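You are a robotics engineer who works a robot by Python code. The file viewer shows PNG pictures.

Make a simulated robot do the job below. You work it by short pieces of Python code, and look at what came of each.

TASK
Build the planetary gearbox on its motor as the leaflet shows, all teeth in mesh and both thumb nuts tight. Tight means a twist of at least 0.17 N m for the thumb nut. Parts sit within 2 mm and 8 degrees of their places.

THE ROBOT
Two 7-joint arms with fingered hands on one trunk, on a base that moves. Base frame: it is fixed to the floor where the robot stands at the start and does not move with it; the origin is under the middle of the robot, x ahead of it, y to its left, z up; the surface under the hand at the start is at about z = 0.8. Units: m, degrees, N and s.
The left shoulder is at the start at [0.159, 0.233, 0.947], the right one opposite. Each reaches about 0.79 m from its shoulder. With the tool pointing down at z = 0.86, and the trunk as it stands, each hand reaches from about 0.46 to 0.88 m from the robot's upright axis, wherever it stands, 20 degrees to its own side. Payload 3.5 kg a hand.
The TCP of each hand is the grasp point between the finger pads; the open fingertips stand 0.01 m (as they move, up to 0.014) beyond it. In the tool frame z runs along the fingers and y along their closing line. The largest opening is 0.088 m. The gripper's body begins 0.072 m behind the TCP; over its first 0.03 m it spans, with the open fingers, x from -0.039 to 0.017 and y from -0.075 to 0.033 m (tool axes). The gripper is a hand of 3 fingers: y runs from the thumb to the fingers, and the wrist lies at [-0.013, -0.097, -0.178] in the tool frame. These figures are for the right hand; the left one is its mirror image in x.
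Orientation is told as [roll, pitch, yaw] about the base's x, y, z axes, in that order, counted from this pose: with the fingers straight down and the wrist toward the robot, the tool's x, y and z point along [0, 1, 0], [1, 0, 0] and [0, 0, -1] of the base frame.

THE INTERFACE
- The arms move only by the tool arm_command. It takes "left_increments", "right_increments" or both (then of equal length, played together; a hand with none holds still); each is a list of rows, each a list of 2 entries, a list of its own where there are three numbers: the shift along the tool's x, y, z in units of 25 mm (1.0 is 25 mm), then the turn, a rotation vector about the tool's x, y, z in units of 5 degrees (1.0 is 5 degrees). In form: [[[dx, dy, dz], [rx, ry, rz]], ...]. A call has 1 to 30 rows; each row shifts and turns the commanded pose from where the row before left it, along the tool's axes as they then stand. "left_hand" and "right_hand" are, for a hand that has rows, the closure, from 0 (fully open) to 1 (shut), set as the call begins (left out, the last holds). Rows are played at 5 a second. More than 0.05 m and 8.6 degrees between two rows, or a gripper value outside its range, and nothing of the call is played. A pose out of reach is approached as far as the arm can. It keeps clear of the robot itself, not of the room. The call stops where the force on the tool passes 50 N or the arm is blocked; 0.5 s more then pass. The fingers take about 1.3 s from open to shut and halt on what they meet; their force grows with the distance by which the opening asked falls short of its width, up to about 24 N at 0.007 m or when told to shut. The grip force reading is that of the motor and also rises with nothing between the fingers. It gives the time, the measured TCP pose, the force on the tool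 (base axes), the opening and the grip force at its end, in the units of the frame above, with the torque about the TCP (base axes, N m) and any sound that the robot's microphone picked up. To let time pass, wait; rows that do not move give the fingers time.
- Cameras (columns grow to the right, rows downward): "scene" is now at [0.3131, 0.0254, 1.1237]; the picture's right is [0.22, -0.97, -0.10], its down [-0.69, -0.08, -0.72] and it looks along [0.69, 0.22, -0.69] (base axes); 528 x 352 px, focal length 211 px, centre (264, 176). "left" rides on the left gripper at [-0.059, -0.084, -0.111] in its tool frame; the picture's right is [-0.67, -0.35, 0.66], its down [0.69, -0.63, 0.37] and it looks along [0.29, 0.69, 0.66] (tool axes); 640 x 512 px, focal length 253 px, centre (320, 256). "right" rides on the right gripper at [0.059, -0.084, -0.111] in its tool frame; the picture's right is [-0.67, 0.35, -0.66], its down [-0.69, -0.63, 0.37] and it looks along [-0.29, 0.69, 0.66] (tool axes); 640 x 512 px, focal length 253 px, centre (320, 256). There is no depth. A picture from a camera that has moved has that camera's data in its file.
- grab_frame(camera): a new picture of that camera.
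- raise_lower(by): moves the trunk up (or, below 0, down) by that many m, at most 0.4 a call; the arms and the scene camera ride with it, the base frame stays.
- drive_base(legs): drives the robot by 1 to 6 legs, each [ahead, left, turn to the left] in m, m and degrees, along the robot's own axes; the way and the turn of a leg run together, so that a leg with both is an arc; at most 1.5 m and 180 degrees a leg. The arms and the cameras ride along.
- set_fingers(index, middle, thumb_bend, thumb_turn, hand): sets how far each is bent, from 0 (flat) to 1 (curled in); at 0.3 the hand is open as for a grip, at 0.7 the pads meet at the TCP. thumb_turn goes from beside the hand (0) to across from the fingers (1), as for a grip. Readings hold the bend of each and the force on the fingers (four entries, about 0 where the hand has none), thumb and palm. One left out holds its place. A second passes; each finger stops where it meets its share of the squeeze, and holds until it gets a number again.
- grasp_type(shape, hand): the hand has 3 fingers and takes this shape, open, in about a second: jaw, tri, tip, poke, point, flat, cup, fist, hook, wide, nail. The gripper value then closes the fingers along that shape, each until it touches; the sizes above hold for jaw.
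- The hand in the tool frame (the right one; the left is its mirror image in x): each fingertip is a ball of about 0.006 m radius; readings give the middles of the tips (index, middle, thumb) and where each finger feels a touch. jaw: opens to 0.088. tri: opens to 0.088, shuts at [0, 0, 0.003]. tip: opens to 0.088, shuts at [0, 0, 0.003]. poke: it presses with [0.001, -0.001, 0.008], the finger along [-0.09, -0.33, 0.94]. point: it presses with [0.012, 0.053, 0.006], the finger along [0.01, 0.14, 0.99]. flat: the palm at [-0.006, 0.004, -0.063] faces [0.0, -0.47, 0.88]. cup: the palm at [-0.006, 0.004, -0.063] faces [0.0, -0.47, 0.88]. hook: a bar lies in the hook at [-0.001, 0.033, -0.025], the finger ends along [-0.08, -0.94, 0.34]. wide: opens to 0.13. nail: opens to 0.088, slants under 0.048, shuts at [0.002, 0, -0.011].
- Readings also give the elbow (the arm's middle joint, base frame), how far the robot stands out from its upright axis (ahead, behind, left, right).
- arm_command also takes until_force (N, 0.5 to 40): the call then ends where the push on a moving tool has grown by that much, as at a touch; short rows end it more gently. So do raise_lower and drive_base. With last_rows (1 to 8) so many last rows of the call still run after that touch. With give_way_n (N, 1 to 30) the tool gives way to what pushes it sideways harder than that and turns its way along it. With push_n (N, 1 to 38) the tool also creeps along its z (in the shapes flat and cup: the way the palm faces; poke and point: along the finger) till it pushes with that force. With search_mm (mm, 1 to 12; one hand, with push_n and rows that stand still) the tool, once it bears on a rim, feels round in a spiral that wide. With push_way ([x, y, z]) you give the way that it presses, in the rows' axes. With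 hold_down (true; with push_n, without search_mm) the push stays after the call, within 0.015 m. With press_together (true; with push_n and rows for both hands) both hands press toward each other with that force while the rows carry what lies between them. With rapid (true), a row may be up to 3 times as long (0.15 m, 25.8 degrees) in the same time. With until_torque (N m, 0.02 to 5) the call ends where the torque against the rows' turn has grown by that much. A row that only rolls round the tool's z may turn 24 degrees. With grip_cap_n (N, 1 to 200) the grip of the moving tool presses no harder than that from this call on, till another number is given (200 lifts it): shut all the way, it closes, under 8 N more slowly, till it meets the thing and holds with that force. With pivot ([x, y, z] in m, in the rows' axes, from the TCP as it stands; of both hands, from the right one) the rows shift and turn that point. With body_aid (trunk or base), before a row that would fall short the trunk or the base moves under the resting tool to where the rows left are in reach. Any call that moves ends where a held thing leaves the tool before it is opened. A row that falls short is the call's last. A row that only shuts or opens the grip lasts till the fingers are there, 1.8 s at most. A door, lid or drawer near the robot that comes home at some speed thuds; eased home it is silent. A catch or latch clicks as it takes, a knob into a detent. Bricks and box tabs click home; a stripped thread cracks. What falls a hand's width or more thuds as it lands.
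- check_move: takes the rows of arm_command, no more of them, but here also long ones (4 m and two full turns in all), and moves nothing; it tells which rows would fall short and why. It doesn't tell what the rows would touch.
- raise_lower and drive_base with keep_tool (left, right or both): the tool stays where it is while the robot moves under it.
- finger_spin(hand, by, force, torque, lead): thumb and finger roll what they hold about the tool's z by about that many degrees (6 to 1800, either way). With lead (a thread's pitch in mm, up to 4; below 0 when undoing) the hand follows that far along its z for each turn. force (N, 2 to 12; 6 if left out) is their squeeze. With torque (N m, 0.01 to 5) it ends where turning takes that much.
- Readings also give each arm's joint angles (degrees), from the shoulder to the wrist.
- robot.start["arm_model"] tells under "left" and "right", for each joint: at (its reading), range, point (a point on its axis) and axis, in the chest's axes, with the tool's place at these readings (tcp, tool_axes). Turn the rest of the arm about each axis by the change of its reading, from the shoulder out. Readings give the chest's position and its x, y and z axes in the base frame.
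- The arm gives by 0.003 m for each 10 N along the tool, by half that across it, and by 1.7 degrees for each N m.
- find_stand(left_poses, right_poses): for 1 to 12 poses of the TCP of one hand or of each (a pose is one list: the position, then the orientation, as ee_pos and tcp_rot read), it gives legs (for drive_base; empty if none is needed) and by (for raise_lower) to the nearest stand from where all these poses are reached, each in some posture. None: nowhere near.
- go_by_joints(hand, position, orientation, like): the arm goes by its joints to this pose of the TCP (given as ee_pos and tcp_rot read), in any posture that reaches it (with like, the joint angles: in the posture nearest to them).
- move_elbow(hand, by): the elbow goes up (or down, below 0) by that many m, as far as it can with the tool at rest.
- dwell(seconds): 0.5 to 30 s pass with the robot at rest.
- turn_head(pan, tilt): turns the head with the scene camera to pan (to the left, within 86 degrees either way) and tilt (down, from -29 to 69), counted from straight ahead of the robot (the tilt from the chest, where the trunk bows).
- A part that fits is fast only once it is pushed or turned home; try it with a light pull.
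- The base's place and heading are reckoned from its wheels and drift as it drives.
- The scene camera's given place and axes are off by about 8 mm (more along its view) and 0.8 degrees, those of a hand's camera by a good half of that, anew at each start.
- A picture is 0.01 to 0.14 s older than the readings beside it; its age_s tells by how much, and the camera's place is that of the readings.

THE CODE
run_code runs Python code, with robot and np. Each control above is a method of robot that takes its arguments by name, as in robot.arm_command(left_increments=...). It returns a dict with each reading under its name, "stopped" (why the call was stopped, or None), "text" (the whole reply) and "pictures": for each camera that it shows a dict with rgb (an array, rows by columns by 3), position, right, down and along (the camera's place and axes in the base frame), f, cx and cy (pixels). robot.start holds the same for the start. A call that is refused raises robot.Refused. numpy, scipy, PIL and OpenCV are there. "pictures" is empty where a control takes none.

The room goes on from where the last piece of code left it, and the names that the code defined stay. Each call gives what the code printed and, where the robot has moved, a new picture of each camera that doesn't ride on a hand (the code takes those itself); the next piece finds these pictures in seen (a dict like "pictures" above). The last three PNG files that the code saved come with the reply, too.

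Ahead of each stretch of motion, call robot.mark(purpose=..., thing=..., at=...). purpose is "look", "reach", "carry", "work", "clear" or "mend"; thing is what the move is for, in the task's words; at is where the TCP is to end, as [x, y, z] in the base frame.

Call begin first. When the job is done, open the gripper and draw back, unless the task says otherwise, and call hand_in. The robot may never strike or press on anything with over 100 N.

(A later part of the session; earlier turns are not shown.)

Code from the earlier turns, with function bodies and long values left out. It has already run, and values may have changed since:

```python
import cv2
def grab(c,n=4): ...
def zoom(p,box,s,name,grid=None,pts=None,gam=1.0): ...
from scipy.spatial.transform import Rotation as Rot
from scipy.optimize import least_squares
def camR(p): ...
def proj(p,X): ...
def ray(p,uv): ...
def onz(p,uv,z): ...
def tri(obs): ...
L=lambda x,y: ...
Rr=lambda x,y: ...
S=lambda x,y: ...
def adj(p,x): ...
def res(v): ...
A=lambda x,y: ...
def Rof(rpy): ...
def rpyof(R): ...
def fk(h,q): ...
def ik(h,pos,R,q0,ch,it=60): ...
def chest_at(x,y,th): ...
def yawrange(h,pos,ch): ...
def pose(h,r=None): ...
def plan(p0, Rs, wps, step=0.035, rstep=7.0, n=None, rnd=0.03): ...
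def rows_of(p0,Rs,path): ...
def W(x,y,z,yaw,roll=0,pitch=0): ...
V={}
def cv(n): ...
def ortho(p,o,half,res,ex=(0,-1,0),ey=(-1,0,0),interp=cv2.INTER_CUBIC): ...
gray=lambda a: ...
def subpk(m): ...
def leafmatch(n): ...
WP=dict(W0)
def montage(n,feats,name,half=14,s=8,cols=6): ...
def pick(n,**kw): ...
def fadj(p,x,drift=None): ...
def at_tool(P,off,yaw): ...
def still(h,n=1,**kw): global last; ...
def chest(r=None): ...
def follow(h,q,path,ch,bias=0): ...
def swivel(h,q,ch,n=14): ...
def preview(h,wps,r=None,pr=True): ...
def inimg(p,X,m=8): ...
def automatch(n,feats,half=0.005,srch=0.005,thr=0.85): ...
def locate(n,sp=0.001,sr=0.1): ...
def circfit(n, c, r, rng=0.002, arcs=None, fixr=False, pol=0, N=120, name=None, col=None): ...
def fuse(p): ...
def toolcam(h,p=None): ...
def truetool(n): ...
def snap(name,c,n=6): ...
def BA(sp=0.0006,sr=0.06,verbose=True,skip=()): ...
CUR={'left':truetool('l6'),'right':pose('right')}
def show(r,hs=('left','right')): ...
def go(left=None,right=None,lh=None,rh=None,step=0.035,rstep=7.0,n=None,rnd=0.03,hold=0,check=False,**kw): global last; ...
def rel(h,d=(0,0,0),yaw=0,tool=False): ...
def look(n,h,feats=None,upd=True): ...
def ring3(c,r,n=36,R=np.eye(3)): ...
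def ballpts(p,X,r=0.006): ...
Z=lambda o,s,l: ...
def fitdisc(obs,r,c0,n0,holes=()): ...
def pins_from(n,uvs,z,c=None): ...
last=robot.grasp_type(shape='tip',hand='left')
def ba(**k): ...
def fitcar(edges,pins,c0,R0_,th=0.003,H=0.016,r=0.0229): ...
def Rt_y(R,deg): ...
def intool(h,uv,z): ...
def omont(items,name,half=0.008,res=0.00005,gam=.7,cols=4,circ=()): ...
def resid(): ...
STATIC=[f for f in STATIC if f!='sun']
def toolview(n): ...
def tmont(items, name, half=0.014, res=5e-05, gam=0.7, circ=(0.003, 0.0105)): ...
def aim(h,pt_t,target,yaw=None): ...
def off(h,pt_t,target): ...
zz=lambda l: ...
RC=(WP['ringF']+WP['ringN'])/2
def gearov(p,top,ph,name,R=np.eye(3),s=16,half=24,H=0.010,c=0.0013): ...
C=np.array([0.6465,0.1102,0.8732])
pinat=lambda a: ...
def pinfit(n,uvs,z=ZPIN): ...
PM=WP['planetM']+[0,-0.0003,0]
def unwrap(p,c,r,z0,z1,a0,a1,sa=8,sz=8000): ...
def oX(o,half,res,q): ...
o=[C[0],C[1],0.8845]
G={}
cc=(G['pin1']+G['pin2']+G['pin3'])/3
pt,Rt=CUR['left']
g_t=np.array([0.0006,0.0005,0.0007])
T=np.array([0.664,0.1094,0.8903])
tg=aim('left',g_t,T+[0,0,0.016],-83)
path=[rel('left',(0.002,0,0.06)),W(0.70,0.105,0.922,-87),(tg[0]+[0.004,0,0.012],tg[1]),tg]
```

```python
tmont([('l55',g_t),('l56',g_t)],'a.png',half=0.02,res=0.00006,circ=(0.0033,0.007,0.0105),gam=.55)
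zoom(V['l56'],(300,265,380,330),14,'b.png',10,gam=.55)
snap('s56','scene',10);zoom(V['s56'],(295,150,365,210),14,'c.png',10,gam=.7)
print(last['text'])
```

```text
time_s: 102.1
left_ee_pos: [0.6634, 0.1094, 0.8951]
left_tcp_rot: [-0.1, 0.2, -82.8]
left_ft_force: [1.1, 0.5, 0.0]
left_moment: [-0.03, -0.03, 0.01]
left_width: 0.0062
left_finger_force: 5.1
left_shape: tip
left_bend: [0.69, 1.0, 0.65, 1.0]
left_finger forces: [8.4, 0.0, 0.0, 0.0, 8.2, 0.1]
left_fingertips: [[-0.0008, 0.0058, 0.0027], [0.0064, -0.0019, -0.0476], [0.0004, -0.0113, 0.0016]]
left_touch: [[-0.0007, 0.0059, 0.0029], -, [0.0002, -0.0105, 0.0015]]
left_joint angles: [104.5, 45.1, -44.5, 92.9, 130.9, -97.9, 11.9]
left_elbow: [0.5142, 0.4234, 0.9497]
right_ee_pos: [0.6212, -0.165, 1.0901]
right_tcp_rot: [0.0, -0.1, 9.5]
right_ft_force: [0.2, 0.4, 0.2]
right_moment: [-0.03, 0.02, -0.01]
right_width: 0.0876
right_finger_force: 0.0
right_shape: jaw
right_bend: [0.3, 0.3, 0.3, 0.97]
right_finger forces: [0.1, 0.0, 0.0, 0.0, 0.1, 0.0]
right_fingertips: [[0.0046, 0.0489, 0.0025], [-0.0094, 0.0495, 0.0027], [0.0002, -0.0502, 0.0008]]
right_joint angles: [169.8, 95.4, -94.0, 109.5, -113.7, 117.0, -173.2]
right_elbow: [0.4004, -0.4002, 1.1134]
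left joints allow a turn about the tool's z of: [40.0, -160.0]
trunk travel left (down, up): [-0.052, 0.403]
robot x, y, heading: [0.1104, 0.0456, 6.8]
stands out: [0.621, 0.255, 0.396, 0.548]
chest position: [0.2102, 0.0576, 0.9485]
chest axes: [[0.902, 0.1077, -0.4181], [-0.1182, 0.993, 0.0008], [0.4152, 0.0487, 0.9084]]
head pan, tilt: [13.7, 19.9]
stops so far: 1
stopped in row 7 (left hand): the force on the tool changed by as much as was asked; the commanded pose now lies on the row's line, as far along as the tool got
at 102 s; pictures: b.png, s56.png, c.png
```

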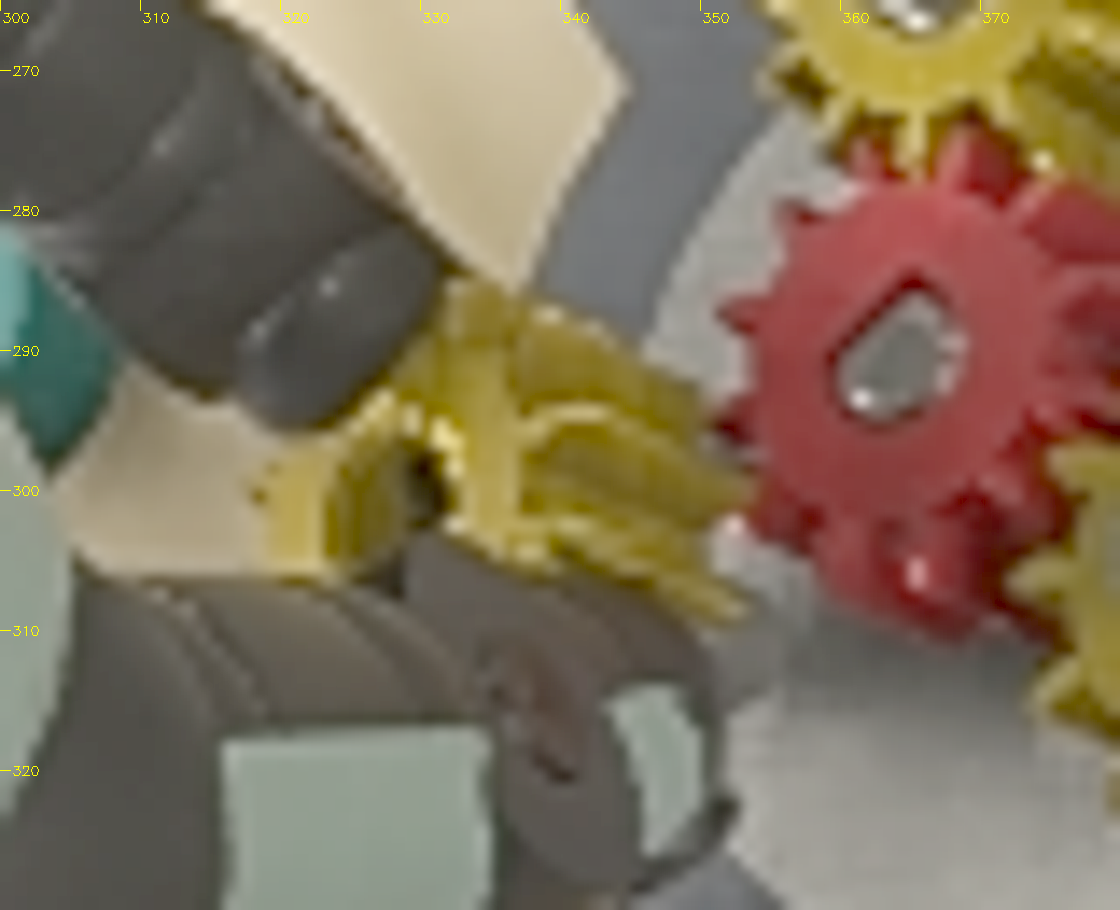

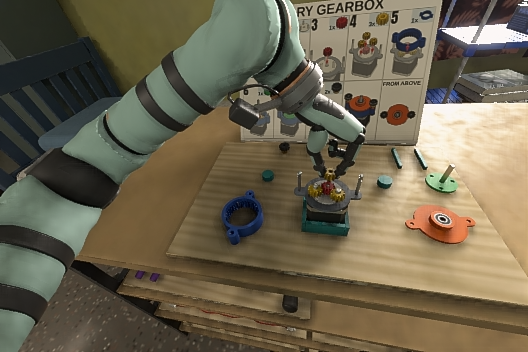

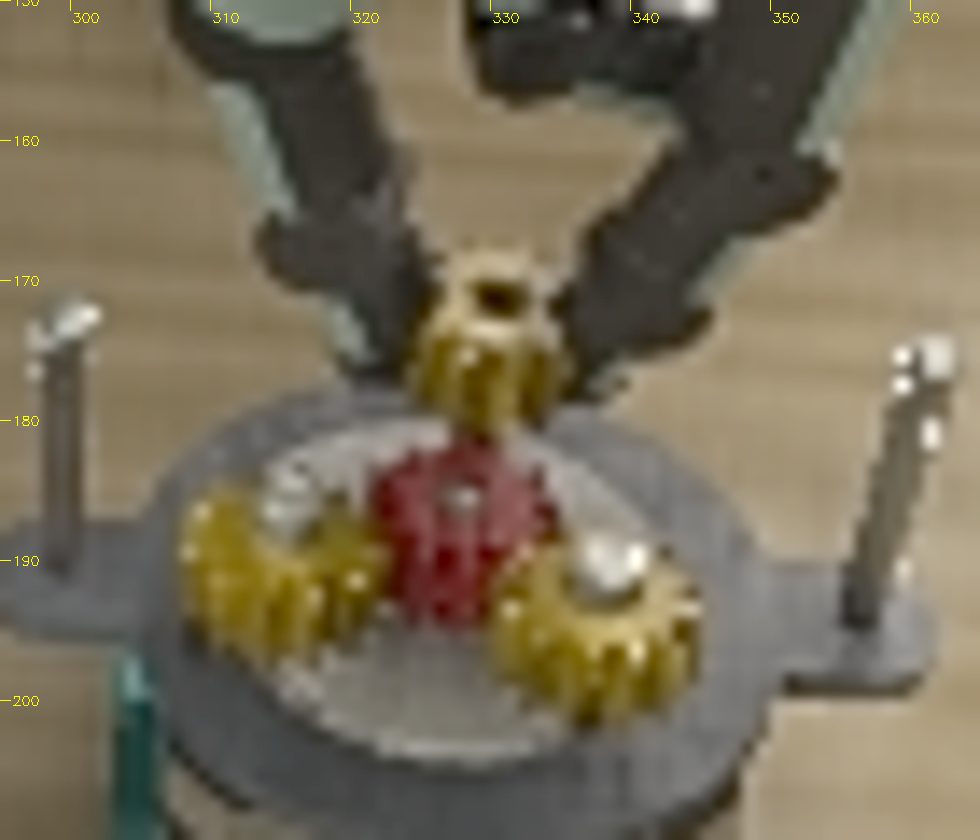

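```python
still('left',3,left_hand=0.66)
look('l57','left',feats=['cover','coverL','coverR','nutR'])
zoom(V['l57'],(290,230,430,350),8,'b.png',10,gam=.7)
```

```text
t 104.1 stopped: None
left [0.6634, 0.1094, 0.8952] [-0.1, 0.2, -82.8] F [-0.3, 0.4, -0.9] M [-0.01, -0.01, 0.01] w 0.0289 grip 0.1 [0.0, 0.0, 0.1, 0.0, 0.0, 0.1] tips [[-0.0002, 0.0216, 0.0046], [0.0084, -0.004, -0.0401], [0.0008, -0.0219, 0.0032]] elbow z 0.9497
   left_mean force : [0.0, -0.14, -0.17]
   right_mean force : [0.07, -0.27, 0.02]
l57 n 9 dpos(base,mm) [ 0.58  0.51 -0.16] drot deg [-0.03  0.02  0.09] sd [0.36 0.42 0.28] rms 1.05
l57 5 ['cover', 'coverL', 'coverR', 'nutR'] 
 true [0.6636 0.11   0.8952] [ -0.14   0.01 -82.97] minus CUR mm [-0.09  0.01  0.12] [0.01 0.   0.  ]
at 104 s; pictures: scene, l57.png, b.png
```

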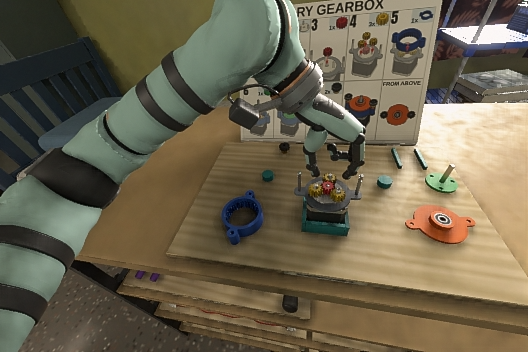

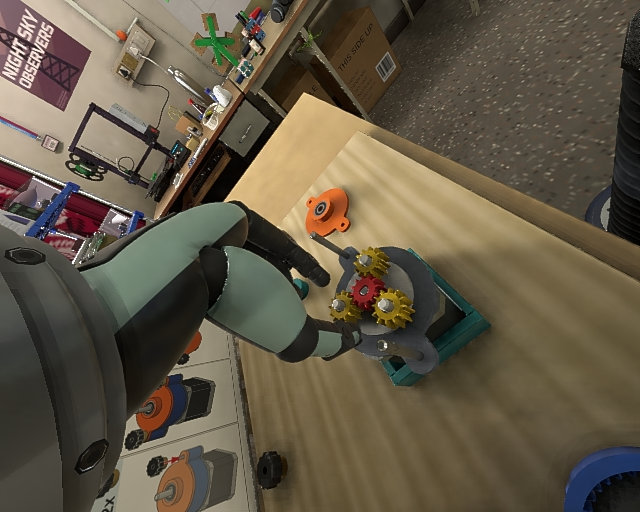

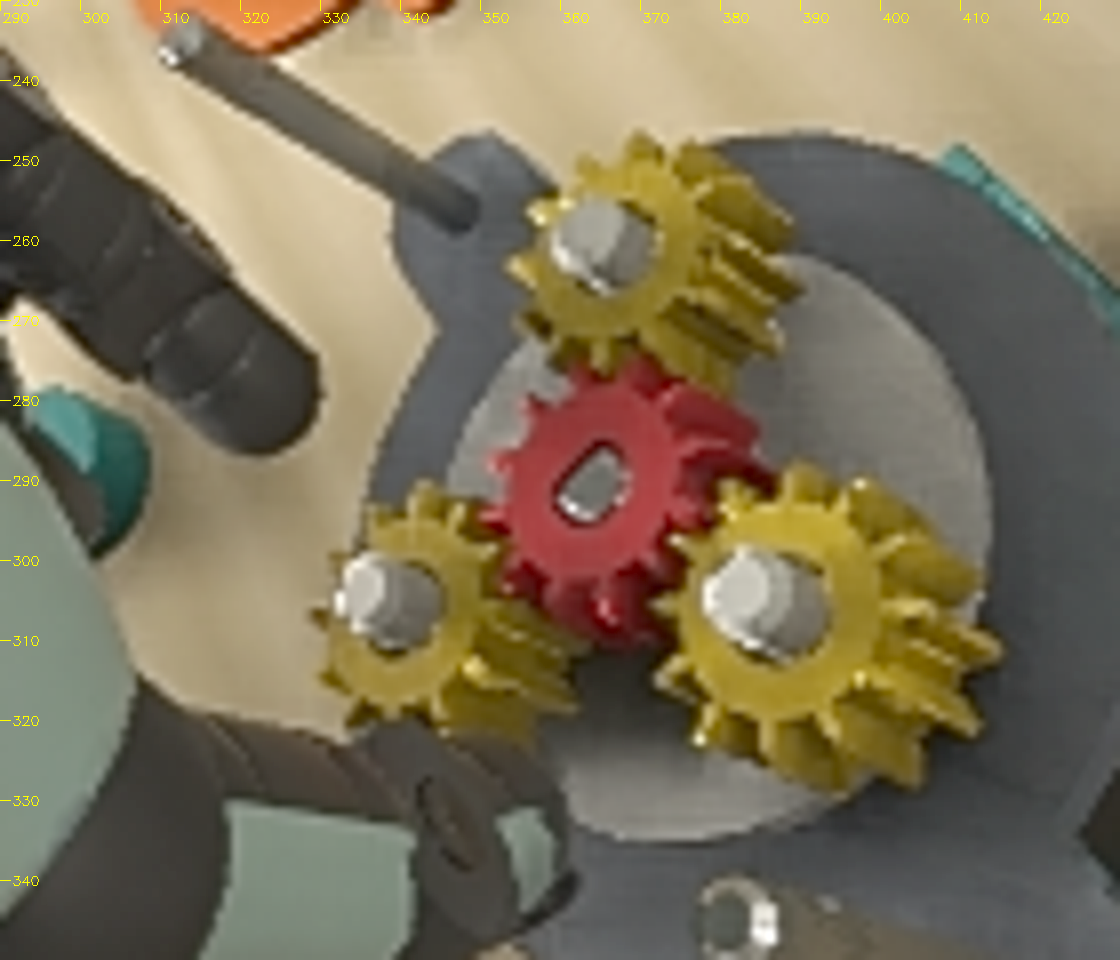

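```python
omont([('l57',[0.6461,0.1106,0.8855])],'c.png',half=0.032,res=0.00007,circ=(0.007,0.018))
ZR=0.8335
tg=at_tool([RC[0],RC[1],ZR-0.008],[0.0005,0,0.003],-87.8)
path=[rel('left',(0,0,0.03)),W(0.65,0.15,0.94,-85),(tg[0]+[0,0,0.05],tg[1])]
go(left=path+[tg,(tg[0]+[0,0,0.06],tg[1]),W(0.63,0.16,0.945,-30),W(0.646,0.11,0.935,8.6),W(0.646,0.11,0.887,8.6)],check=True,n=30,step=0.06,rstep=8)
```

```text
[0.6636 0.11   0.9252] [ -0.   0. -83.] q [ 109.   45.  -44.   90.  135. -100.   13.] elbow [0.519 0.415 0.97 ]
[0.65 0.15 0.94] [  0.   0. -85.] q [ 107.   52.  -42.   93.  142. -104.   11.] elbow [0.503 0.445 0.976]
[0.6032 0.24   0.8785] [  0.   0. -88.] q [  88.   67.  -33.  109.  146. -101.    2.] elbow [0.435 0.527 0.934]
[0.6032 0.24   0.8285] [  0.   0. -88.] q [ 81.  66. -33. 112. 138. -97.  -2.] elbow [0.427 0.531 0.903]
[0.6032 0.24   0.8885] [  0.   0. -88.] q [  90.   68.  -34.  108.  147. -102.    2.] elbow [0.437 0.526 0.94 ]
[0.63  0.16  0.945] [  0.   0. -30.] q [118.  63. -54. 116. 117. -98.  76.] elbow [0.469 0.477 1.032]
[0.646 0.11  0.935] [0. 0. 9.] q [ 138.   49.  -77.  109.  119. -112.  129.] elbow [0.49  0.388 1.101]
[0.646 0.11  0.887] [0. 0. 9.] q [ 133.   48.  -79.  113.  112. -110.  132.] elbow [0.501 0.391 1.077]
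every row is in reach
left fingertips at the last pose, as now bent (base frame): [[0.666, 0.113, 0.884], [0.64, 0.117, 0.928], [0.623, 0.106, 0.884]]
at 104 s; pictures: scene, c.png
```

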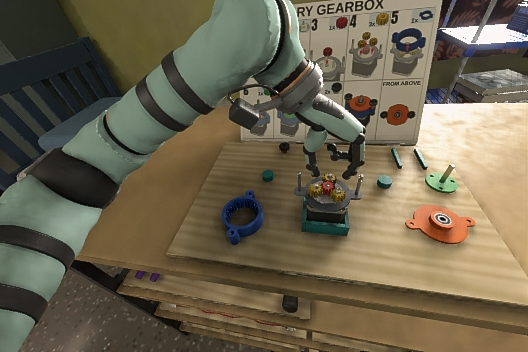

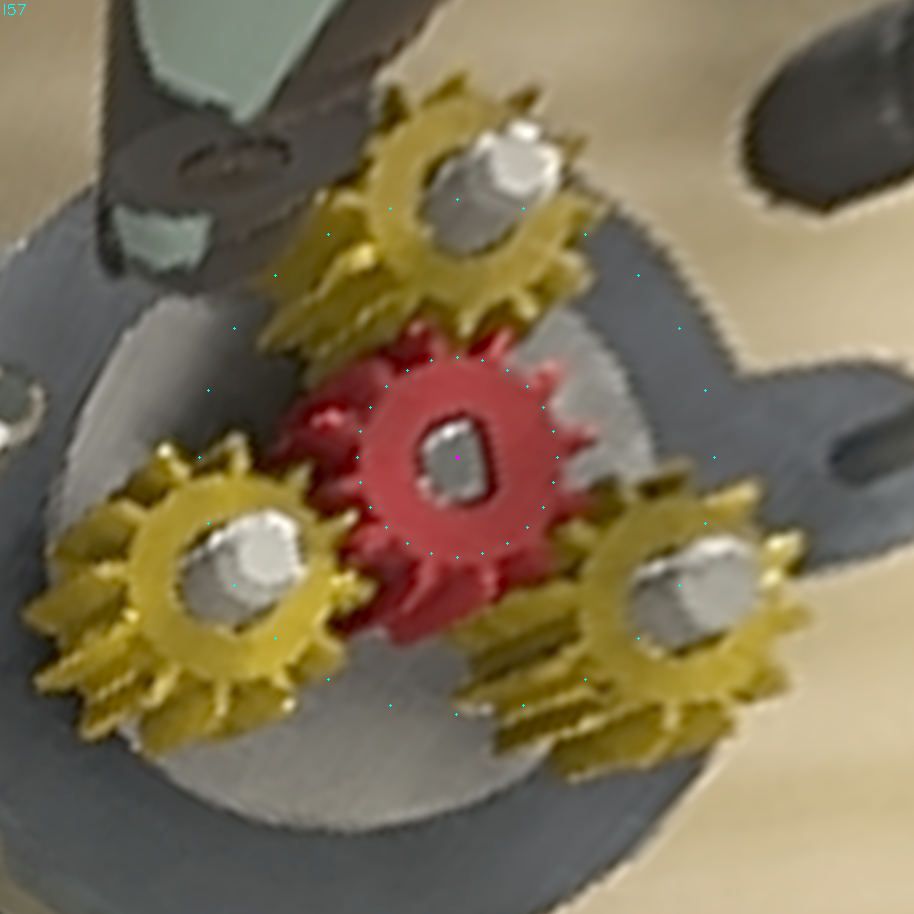

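```python
def go(left=None,right=None,lh=None,rh=None,step=0.035,rstep=7.0,n=None,rnd=0.03,hold=0,check=False,**kw):
    global last
    tg={h:w for h,w in(('left',left),('right',right)) if w is not None}
    if n is None: n=max(len(plan(*CUR[h],w,step,rstep,None,rnd)) for h,w in tg.items())
    a={}
    for h,w in tg.items():
        z,mg=preview(h,w,pr=check)
        assert z>0.893 or check,('elbow low',h,z)
        assert mg>3 or check,('joint margin',h,mg)
        a[h+'_increments']=rows_of(*CUR[h],plan(*CUR[h],w,step,rstep,n,rnd))+[[[0,0,0],[0,0,0]]]*hold
    if check: print(robot.check_move(**a)['text']);return
    if lh is not None:a['left_hand']=lh
    if rh is not None:a['right_hand']=rh
    last=robot.arm_command(**a,**kw);show(last,tuple(tg))
    for h,w in tg.items():
        CUR[h]=w[-1]
        if last['stopped'] or 'push_n' in kw or np.linalg.norm(pose(h)[0]-w[-1][0])>0.005: CUR[h]=pose(h);print(' CUR from reading',h)
    return last
robot.mark(purpose='reach',thing='ring gear',at=list(tg[0]))
go(left=[rel('left',(0,0,0.035)),W(0.655,0.14,0.942,-85),W(0.615,0.22,0.93,-87),(tg[0]+[0,0,0.04],tg[1])],rnd=0.012,hold=1)
last=robot.grasp_type(shape='tri',hand='left');show(last,('left',))
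look('l58','left',feats=['cover','coverL','coverR','nutR','nutL','ringF','ringN'])
omont([('l58',RC)],'a.png',half=0.054,res=0.00012,circ=(0.029,0.034,0.041),gam=.55)
```

```text
t 106.8 stopped: None
left [0.6017, 0.2405, 0.8682] [0.2, 0.3, -87.4] F [0.3, -0.6, 0.4] M [0.0, -0.02, 0.0] w 0.0289 grip 0.0 [0.0, 0.0, 0.1, 0.0, 0.0, 0.0] tips [[-0.0002, 0.0216, 0.0046], [0.0084, -0.004, -0.0401], [0.0008, -0.0219, 0.0032]] elbow z 0.9285
t 107.7 stopped: None
left [0.6017, 0.2404, 0.8683] [0.2, 0.3, -87.4] F [-0.6, 0.4, 0.7] M [0.01, 0.0, 0.01] w 0.0806 grip 0.1 [0.0, 0.1, 0.0, 0.0, 0.0, 0.0] tips [[-0.0065, 0.0479, 0.0033], [0.0069, 0.0447, 0.004], [0.0002, -0.0497, 0.0011]] elbow z 0.9285
l58 n 3 dpos(base,mm) [ 0.24  0.09 -0.35] drot deg [-0.    0.02  0.  ] sd [0.3  0.26 0.41] rms 0.51
l58 0 ['coverR', 'nutL', 'ringN'] 
 true [0.602  0.2401 0.8679] [  0.27   0.23 -87.54] minus CUR mm [-1.12  0.06 -0.64] [0.27 0.23 0.26]
at 108 s; pictures: scene, l58.png, a.png
```

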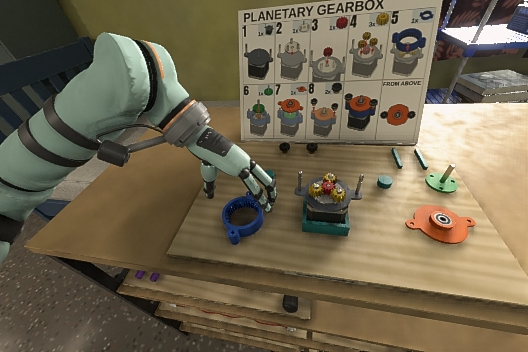

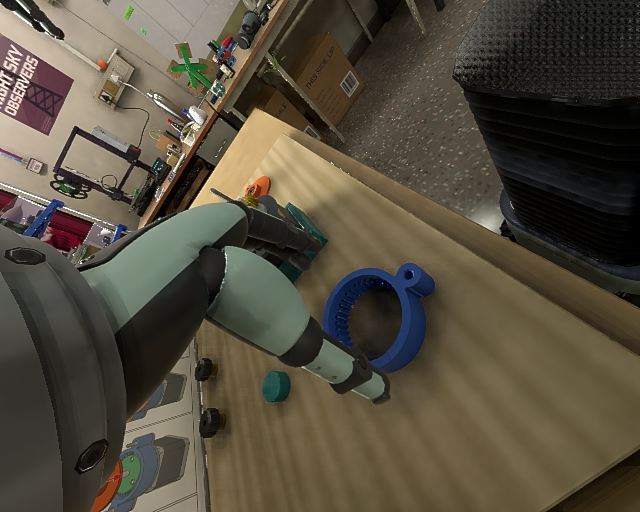

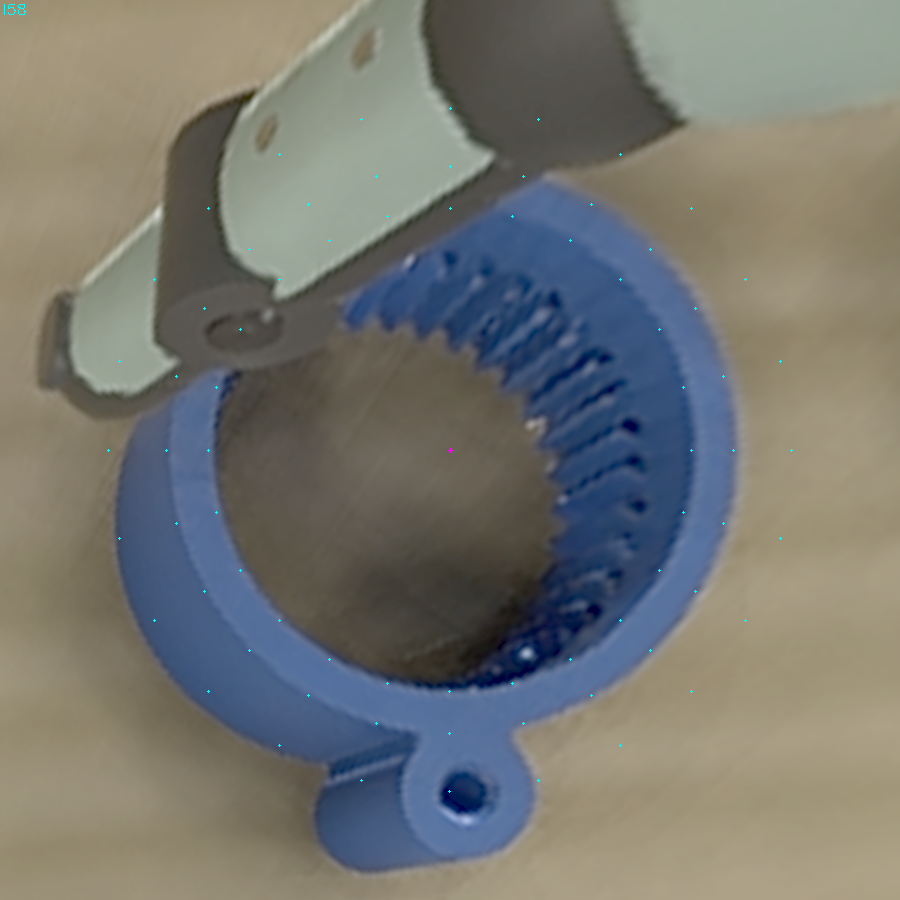

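```python
RCn=RC+[0,-0.0005,0]
tg=at_tool([RCn[0],RCn[1],ZR-0.0075],[0.0005,-0.0012,0.003],-87.8)
go(left=[tg],n=4,hold=2)
look('l59','left',feats=['nutR','nutL','ringN'])
omont([('l59',RCn)],'a.png',half=0.054,res=0.00012,circ=(0.029,0.034,0.041),gam=.55)
pt,Rt=CUR['left'];print(Rt.T@(RCn-pt))
```

```text
t 109.1 stopped: None
left [0.6032, 0.239, 0.8286] [0.4, -0.2, -88.1] F [0.3, -0.1, 0.4] M [-0.01, 0.04, 0.0] w 0.0832 grip 0.1 [0.1, 0.1, 0.1, 0.0, 0.0, 0.0] tips [[-0.0078, 0.0501, 0.0022], [0.008, 0.0503, 0.0032], [-0.0007, -0.0517, 0.001]] elbow z 0.903
   left_mean force : [-0.19, 0.3, 0.28]
   right_mean force : [-0.39, 0.02, -0.39]
l59 n 2 dpos(base,mm) [ 0.19 -0.35 -0.45] drot deg [ 0.    0.02 -0.  ] sd [0.24 0.21 0.4 ] rms 0.26
l59 0 ['nutL', 'ringN'] 
 true [0.6037 0.2386 0.8281] [  0.33  -0.25 -88.05] minus CUR mm [ 0.48  0.23 -0.89] [ 0.33 -0.25 -0.25]
[ 0.     -0.001  -0.0052]
at 109 s; pictures: scene, l59.png, a.png
```

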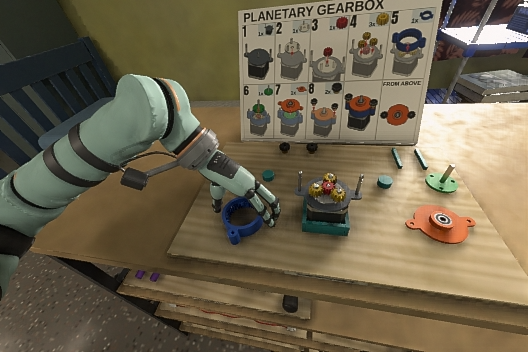

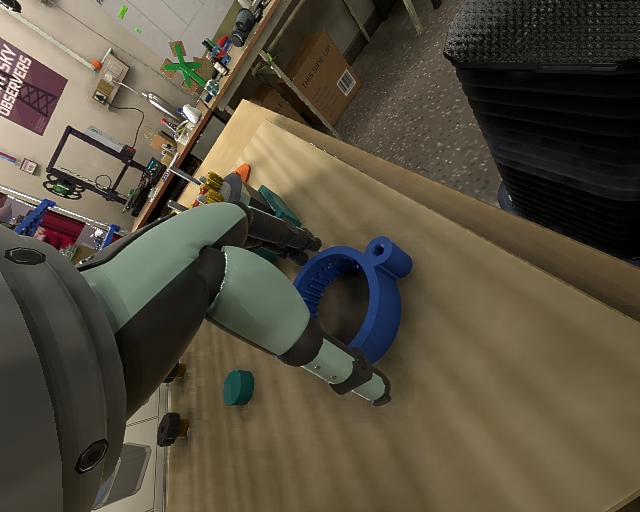

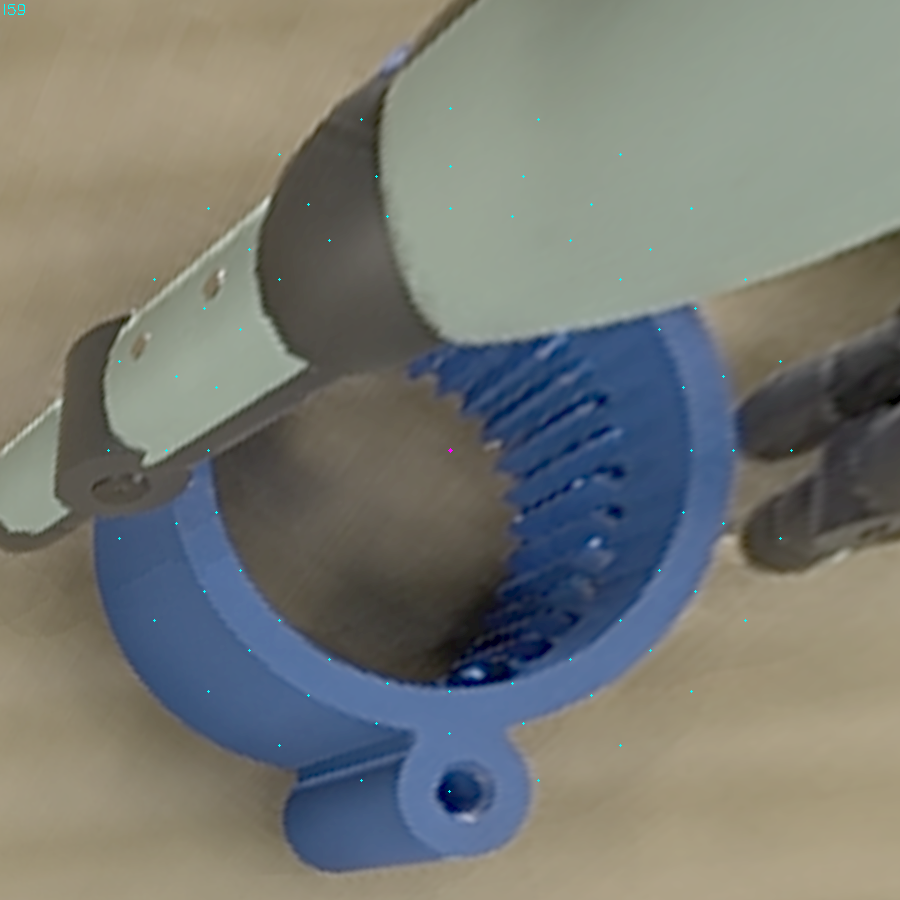

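```python
still('left',1,left_hand=1.0,grip_cap_n=9)
look('l60','left',feats=['nutR','nutL'],upd=False)
ring_t=np.array([0,-0.001,-0.0052])
tmont([('l59',ring_t),('l60',ring_t)],'a.png',half=0.054,res=0.00015,circ=(0.029,0.034,0.041),gam=.55)
```

```text
t 110.4 stopped: None
left [0.6032, 0.2391, 0.8291] [0.4, -0.2, -88.1] F [-0.5, 0.2, 0.3] M [-0.02, -0.03, 0.01] w 0.0576 grip 8.8 [2.0, 1.7, 0.1, 0.1, 3.6, 0.0] tips [[-0.0082, 0.037, 0.0032], [0.0084, 0.0366, 0.0026], [0.0001, -0.033, 0.0023]] elbow z 0.903
   left_mean force : [-0.19, 0.24, 0.11]
   left_touch : [[-0.0071, 0.0363, 0.0027], [0.0067, 0.0364, 0.0034], [-0.0005, -0.0307, 0.0022]]
   right_mean force : [0.11, -0.14, -0.21]
Traceback (most recent call last):
  File "code23", line 29, in look
    snap(n,h);k=leafmatch(n);g=automatch(n,STATIC if feats is None else feats);locate(n,sp=0.0006,sr=0.06)
                                                                               ~~~~~~^^^^^^^^^^^^^^^^^^^^^
  File "code18", line 20, in locate
    s=least_squares(res,np.zeros(6),loss='soft_l1',x_scale=0.001);DV[n]=s.x
  File "code18", line 19, in res
    def res(d): return np.r_[d/np.r_[[sp]*3,[np.radians(sr)]*3],((proj(adj(p,CAL[p['cam']]+d),X)-uv)/sg).ravel()]
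                                                                  ~~~~^^^^^^^^^^^^^^^^^^^^^^^^^^
  File "code3", line 8, in proj
    X=np.asarray(X,float); d=(X-p['position'])@camR(p)
                              ~^~~~~~~~~~~~~~
ValueError: operands could not be broadcast together with shapes (0,) (3,)
at 110 s; pictures: scene, l60.png
```

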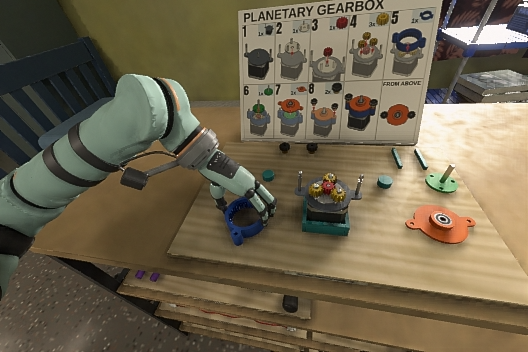

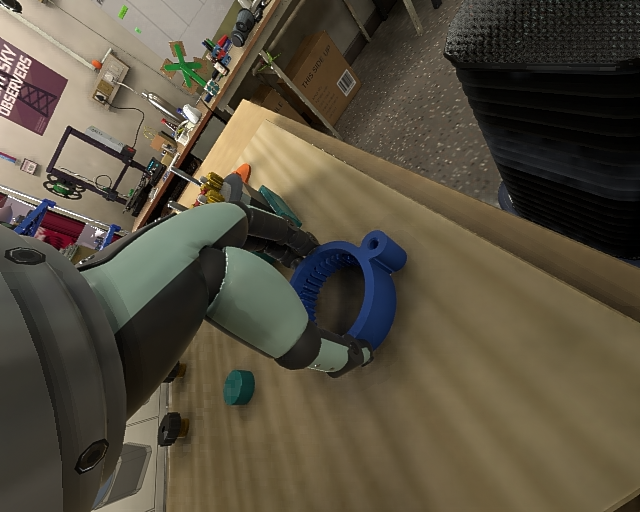

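```python
def look(n,h,feats=None,upd=True):
    snap(n,h);k=leafmatch(n);g=automatch(n,STATIC if feats is None else feats)
    if k+len(g)<2: print(n,'not located');return
    locate(n,sp=0.0006,sr=0.06)
    if h!='scene':
        t=truetool(n);print(n,k,g,'\n true',t[0],rpyof(t[1]).round(2),'minus CUR mm',((t[0]-CUR[h][0])*1000).round(2),(rpyof(t[1])-rpyof(CUR[h][1])).round(2))
        if upd: CUR[h]=t
snap('l61','left')
ring_t=np.array([0,-0.001,-0.0052])
tmont([('l59',ring_t),('l61',ring_t)],'a.png',half=0.054,res=0.00015,circ=(0.029,0.034,0.041),gam=.55)
zoom(V['l61'],(270,200,420,400),6,'b.png',10,gam=.55)
```

```text
at 110 s; pictures: l61.png, a.png, b.png
```

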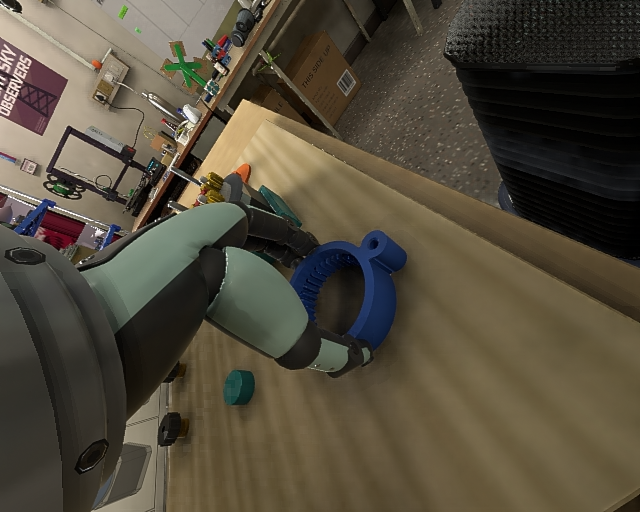

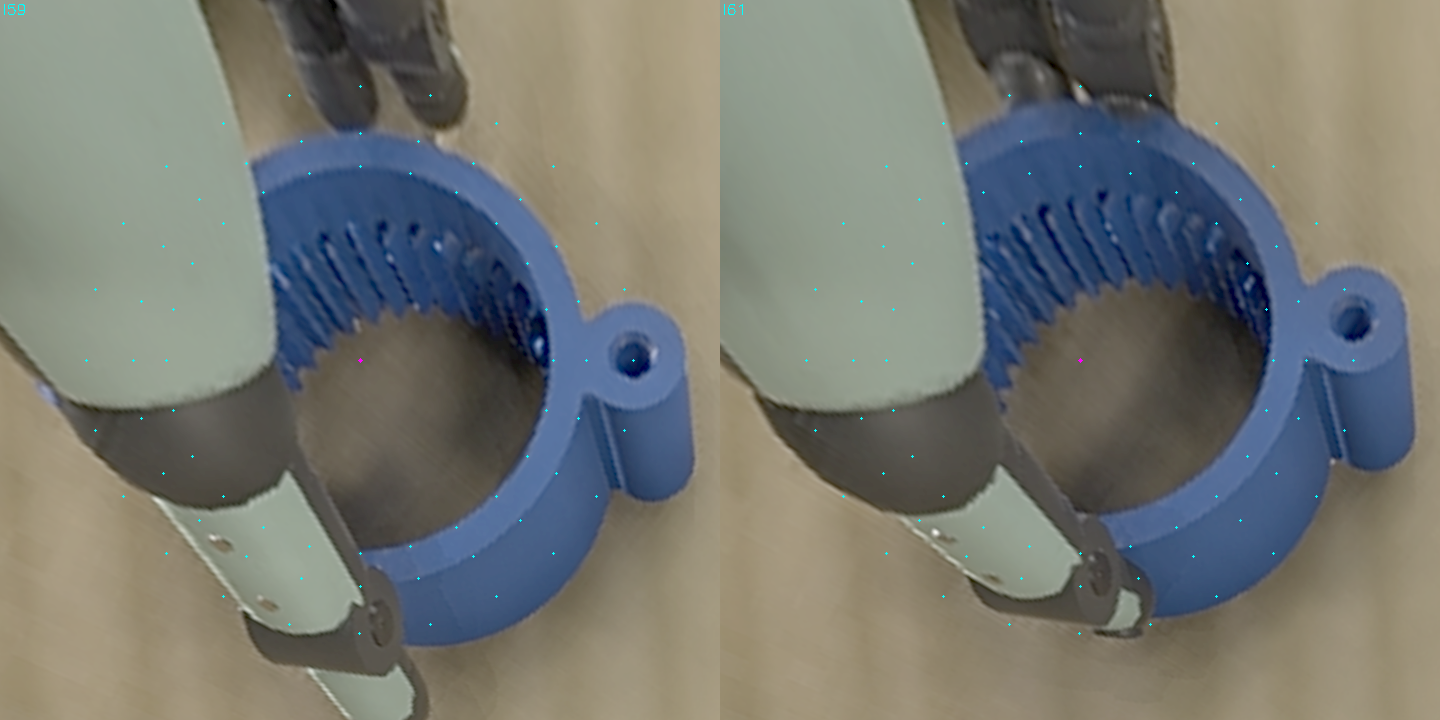

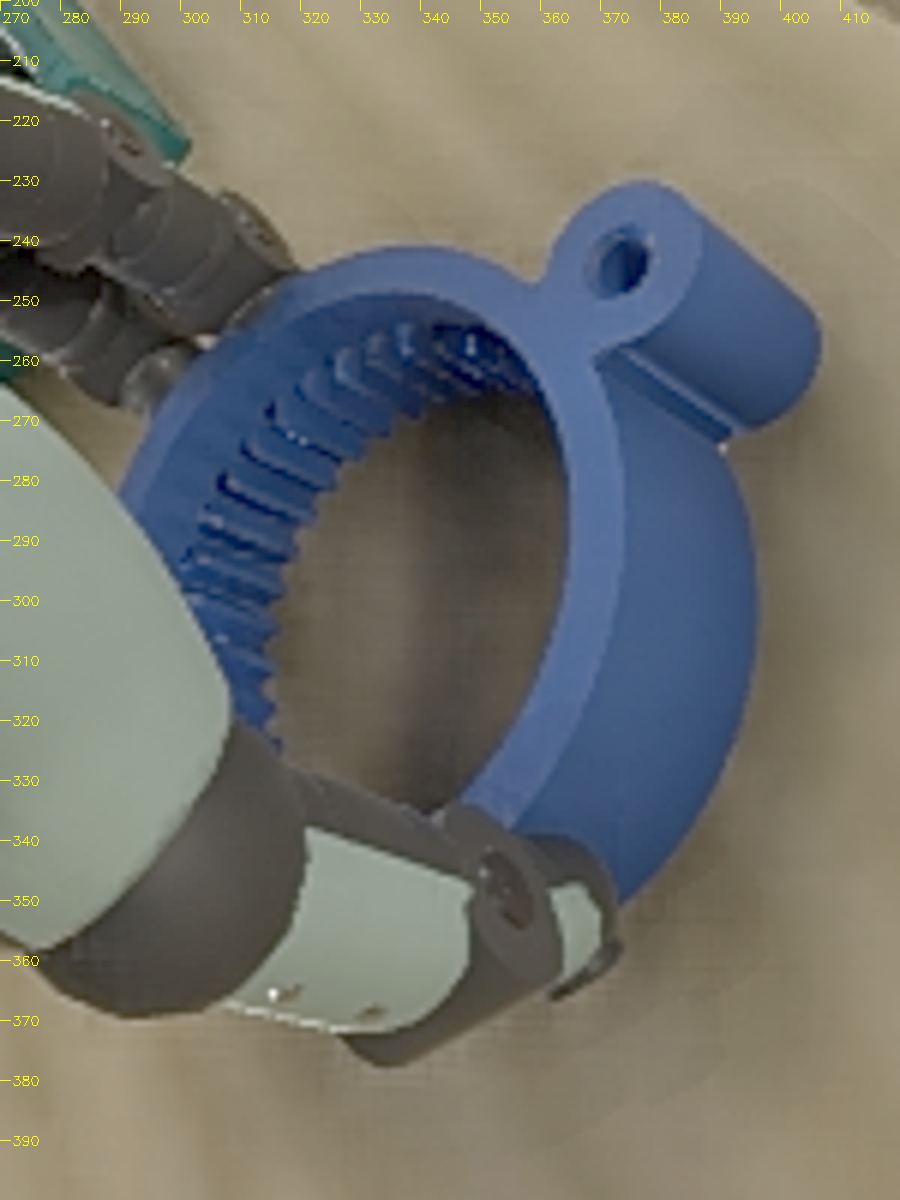

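```python
print(CUR['left'], rpyof(CUR['left'][1]))
```

```text
(array([0.6037, 0.2386, 0.8281]), array([[ 0.9994,  0.034 ,  0.0058],
       [ 0.0341, -0.9994, -0.0042],
       [ 0.0057,  0.0044, -1.    ]])) [  0.3262  -0.2544 -88.0497]
at 110 s; pictures: none, as the robot has not moved
```

```python
robot.mark(purpose='carry',thing='ring gear',at=[0.6462,0.1104,0.888])
p,R=CUR['left']
go(left=[(p+np.array([0,0,0.012]),R)],step=0.006)
go(left=[W(0.610,0.222,0.90,-84)],step=0.02,hold=1)
look('l62','left',feats=['nutR','nutL','puck','studL_top','studR_top'])
```

```text
t 111.7 stopped: None
left [0.6041, 0.2385, 0.8411] [0.4, -0.2, -88.1] F [0.5, -0.3, 0.2] M [-0.02, 0.02, 0.03] w 0.0555 grip 8.8 [4.5, 3.9, 0.1, 0.1, 8.0, 0.1] tips [[-0.008, 0.0365, 0.0032], [0.0077, 0.0352, 0.0028], [-0.0002, -0.0322, 0.0024]] elbow z 0.9091
   left_touch : [[-0.0083, 0.0366, 0.0033], [0.0071, 0.0355, 0.0035], [0.0, -0.0307, 0.002]]
t 113.2 stopped: None
left [0.6089, 0.2211, 0.9014] [-0.6, -0.1, -84.0] F [0.3, 0.3, -0.4] M [0.03, 0.02, 0.04] w 0.0553 grip 8.8 [4.5, 3.8, 0.0, 0.0, 8.0, 0.0] tips [[-0.008, 0.0365, 0.0032], [0.0077, 0.0352, 0.0028], [-0.0009, -0.0326, 0.0021]] elbow z 0.9503
   left_touch : [[-0.0076, 0.0369, 0.0024], [0.0062, 0.0361, 0.0038], [-0.0002, -0.031, 0.0027]]
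l62 n 2 dpos(base,mm) [ 0.03  0.57 -0.37] drot deg [0.02 0.01 0.02] sd [0.43 0.53 0.56] rms 0.26
l62 0 ['nutR', 'nutL'] 
 true [0.6101 0.2218 0.9008] [ -0.42  -0.04 -84.05] minus CUR mm [ 0.15 -0.25  0.79] [-0.42 -0.04 -0.05]
at 113 s; pictures: scene, l62.png
```

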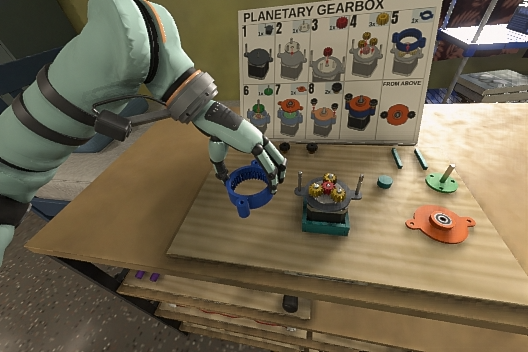

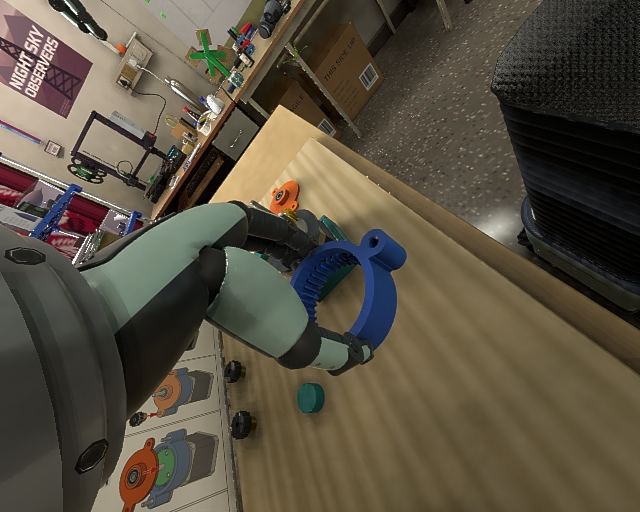

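```python
zoom(V['l62'],(270,210,420,380),6,'a.png',10,gam=.6)
zoom(V['l61'],(270,210,420,380),6,'b.png',10,gam=.6)
snap('s70','scene')
zoom(V['s70'],(205,140,305,230),9,'c.png',10,gam=.6)
```

```text
at 113 s; pictures: b.png, s70.png, c.png
```

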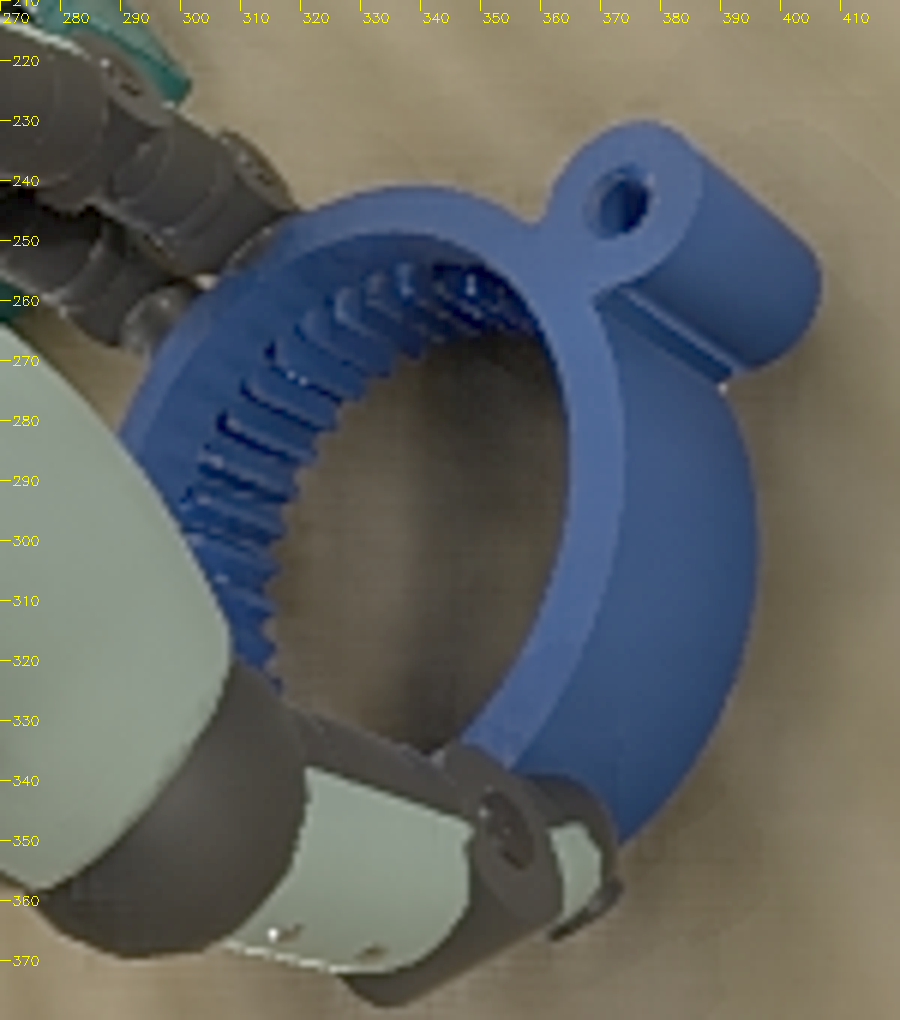

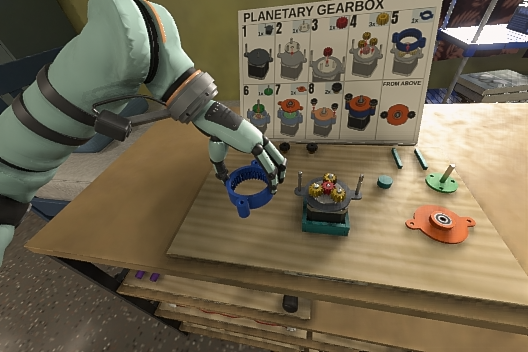

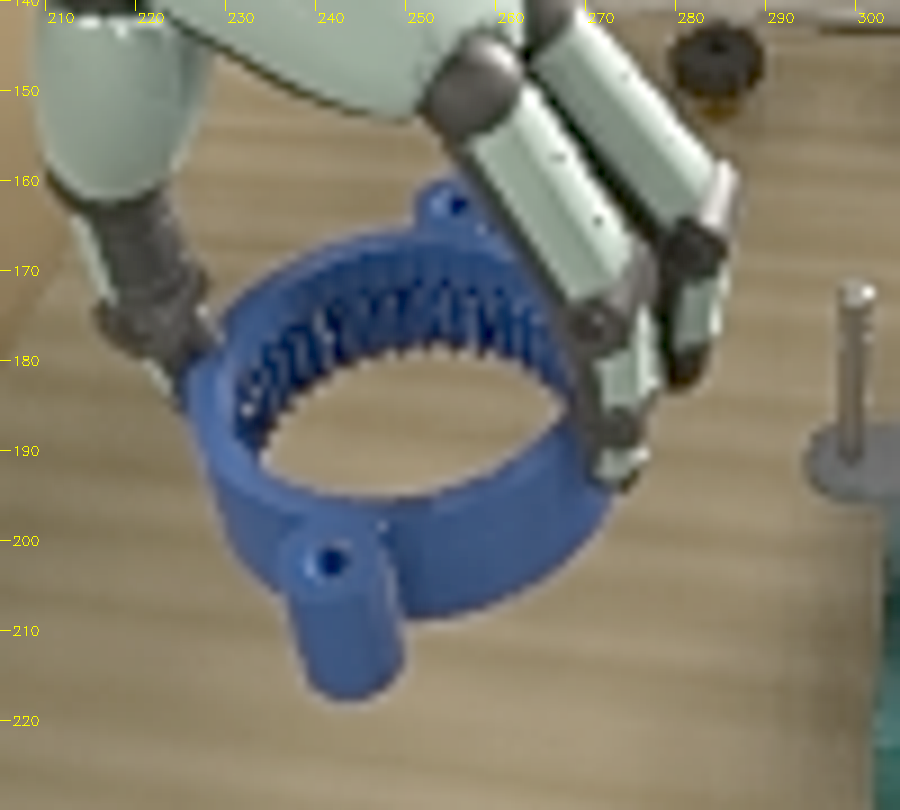

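```python
def arc(c,r,a0,a1,step=5):
    th=np.radians(np.arange(a0,a1+1e-6,step));P=np.array(c)+r*np.stack([np.cos(th),np.sin(th),0*th],1);T=np.stack([-np.sin(th),np.cos(th),0*th],1);return P,T
def edgefit(p,model,x0,prior,rng=(3,2,1.5,1.2),name=None,sig=0.25,s=6):
    # model(x)->(P,T) in the frame of view p ; returns x
    im=cv2.GaussianBlur(np.log(p['rgb'].astype(np.float32)+12),(0,0),0.5);x=np.array(x0,float)
    for rg in rng:
        P,T=model(x);uv=proj(p,P);t=proj(p,P+T*1e-4)-uv;t/=np.linalg.norm(t,axis=1)[:,None];nn=np.stack([t[:,1],-t[:,0]],1)
        ss=np.arange(-rg-.5,rg+.51,0.1);q=(uv[:,None]+nn[:,None]*ss[None,:,None]-.5).astype(np.float32)
        S=cv2.remap(im,q[...,0],q[...,1],cv2.INTER_CUBIC);g=np.linalg.norm(S[:,10:]-S[:,:-10],axis=2);k=g.argmax(1);E=uv+nn*ss[5:-5][k][:,None]
        w=np.clip(g.max(1)/0.15,0,1)
        f=lambda v:np.r_[w*((proj(p,model(v)[0])-E)*nn).sum(1)/sig,(v-x0)/prior]
        r=least_squares(f,x,loss='cauchy',x_scale=prior);x=r.x
    sd=np.sqrt(np.diag(np.linalg.inv(r.jac.T@r.jac)))
    if name:
        uv=proj(p,model(x)[0]);b=np.r_[uv.min(0)-10,uv.max(0)+10].astype(int);zoom(p,tuple(b),int(max(2,950/max(b[2]-b[0],b[3]-b[1]))),name,10,pts=uv,gam=.6)
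    return x,sd,np.median(abs(r.fun[:len(E)]))*sig
def ringmodel(x):
    # x: centre (mm), rotvec(deg), Ro,Ri,H,Rl,L (mm) in tool frame (z down)
    Ro,Ri,H,Rl,L=x[6:11]*1e-3
    A=[arc((0,0,0),Ro,105,165),arc((0,0,0),Ro,195,255),arc((0,0,0),Ri,110,260),arc((-L,0,0),Rl,70,290,10),arc((-L,0,H),Rl,165,290,10),arc((0,0,H),Ro,198,262)]
    for a,in [(150,)]: pass
    P=np.vstack([a[0] for a in A]);T=np.vstack([a[1] for a in A]);R=Rot.from_rotvec(np.radians(x[3:6])).as_matrix()
    return P@R.T+x[:3]*1e-3,T@R.T
x0=np.array([0,3.5,-5.2,0,0,-2.5,34,29,21,7,41.])
pr=np.array([3,3,3,4,4,4,.5,.5,.5,.5,.3])
for n in ['l61','l62']:
    x,sd,m=edgefit(toolview(n),ringmodel,x0,pr,name=n+'f.png');print(n,x.round(2),sd.round(2),m)
```

```text
l61 [-0.17  3.69 -5.78  0.51 -0.12 -1.21 34.   28.78 23.08  7.91 41.02] [0.35 0.64 0.78 0.34 0.21 0.14 0.22 0.2  0.34 0.08 0.25] 0.09439658101656524
l62 [-0.48  3.96 -5.43  0.14 -0.89 -1.92 33.95 28.79 23.26  7.87 41.02] [0.35 0.66 0.79 0.37 0.22 0.16 0.23 0.2  0.37 0.08 0.25] 0.10297933367058532
at 113 s; pictures: l61f.png, l62f.png
```

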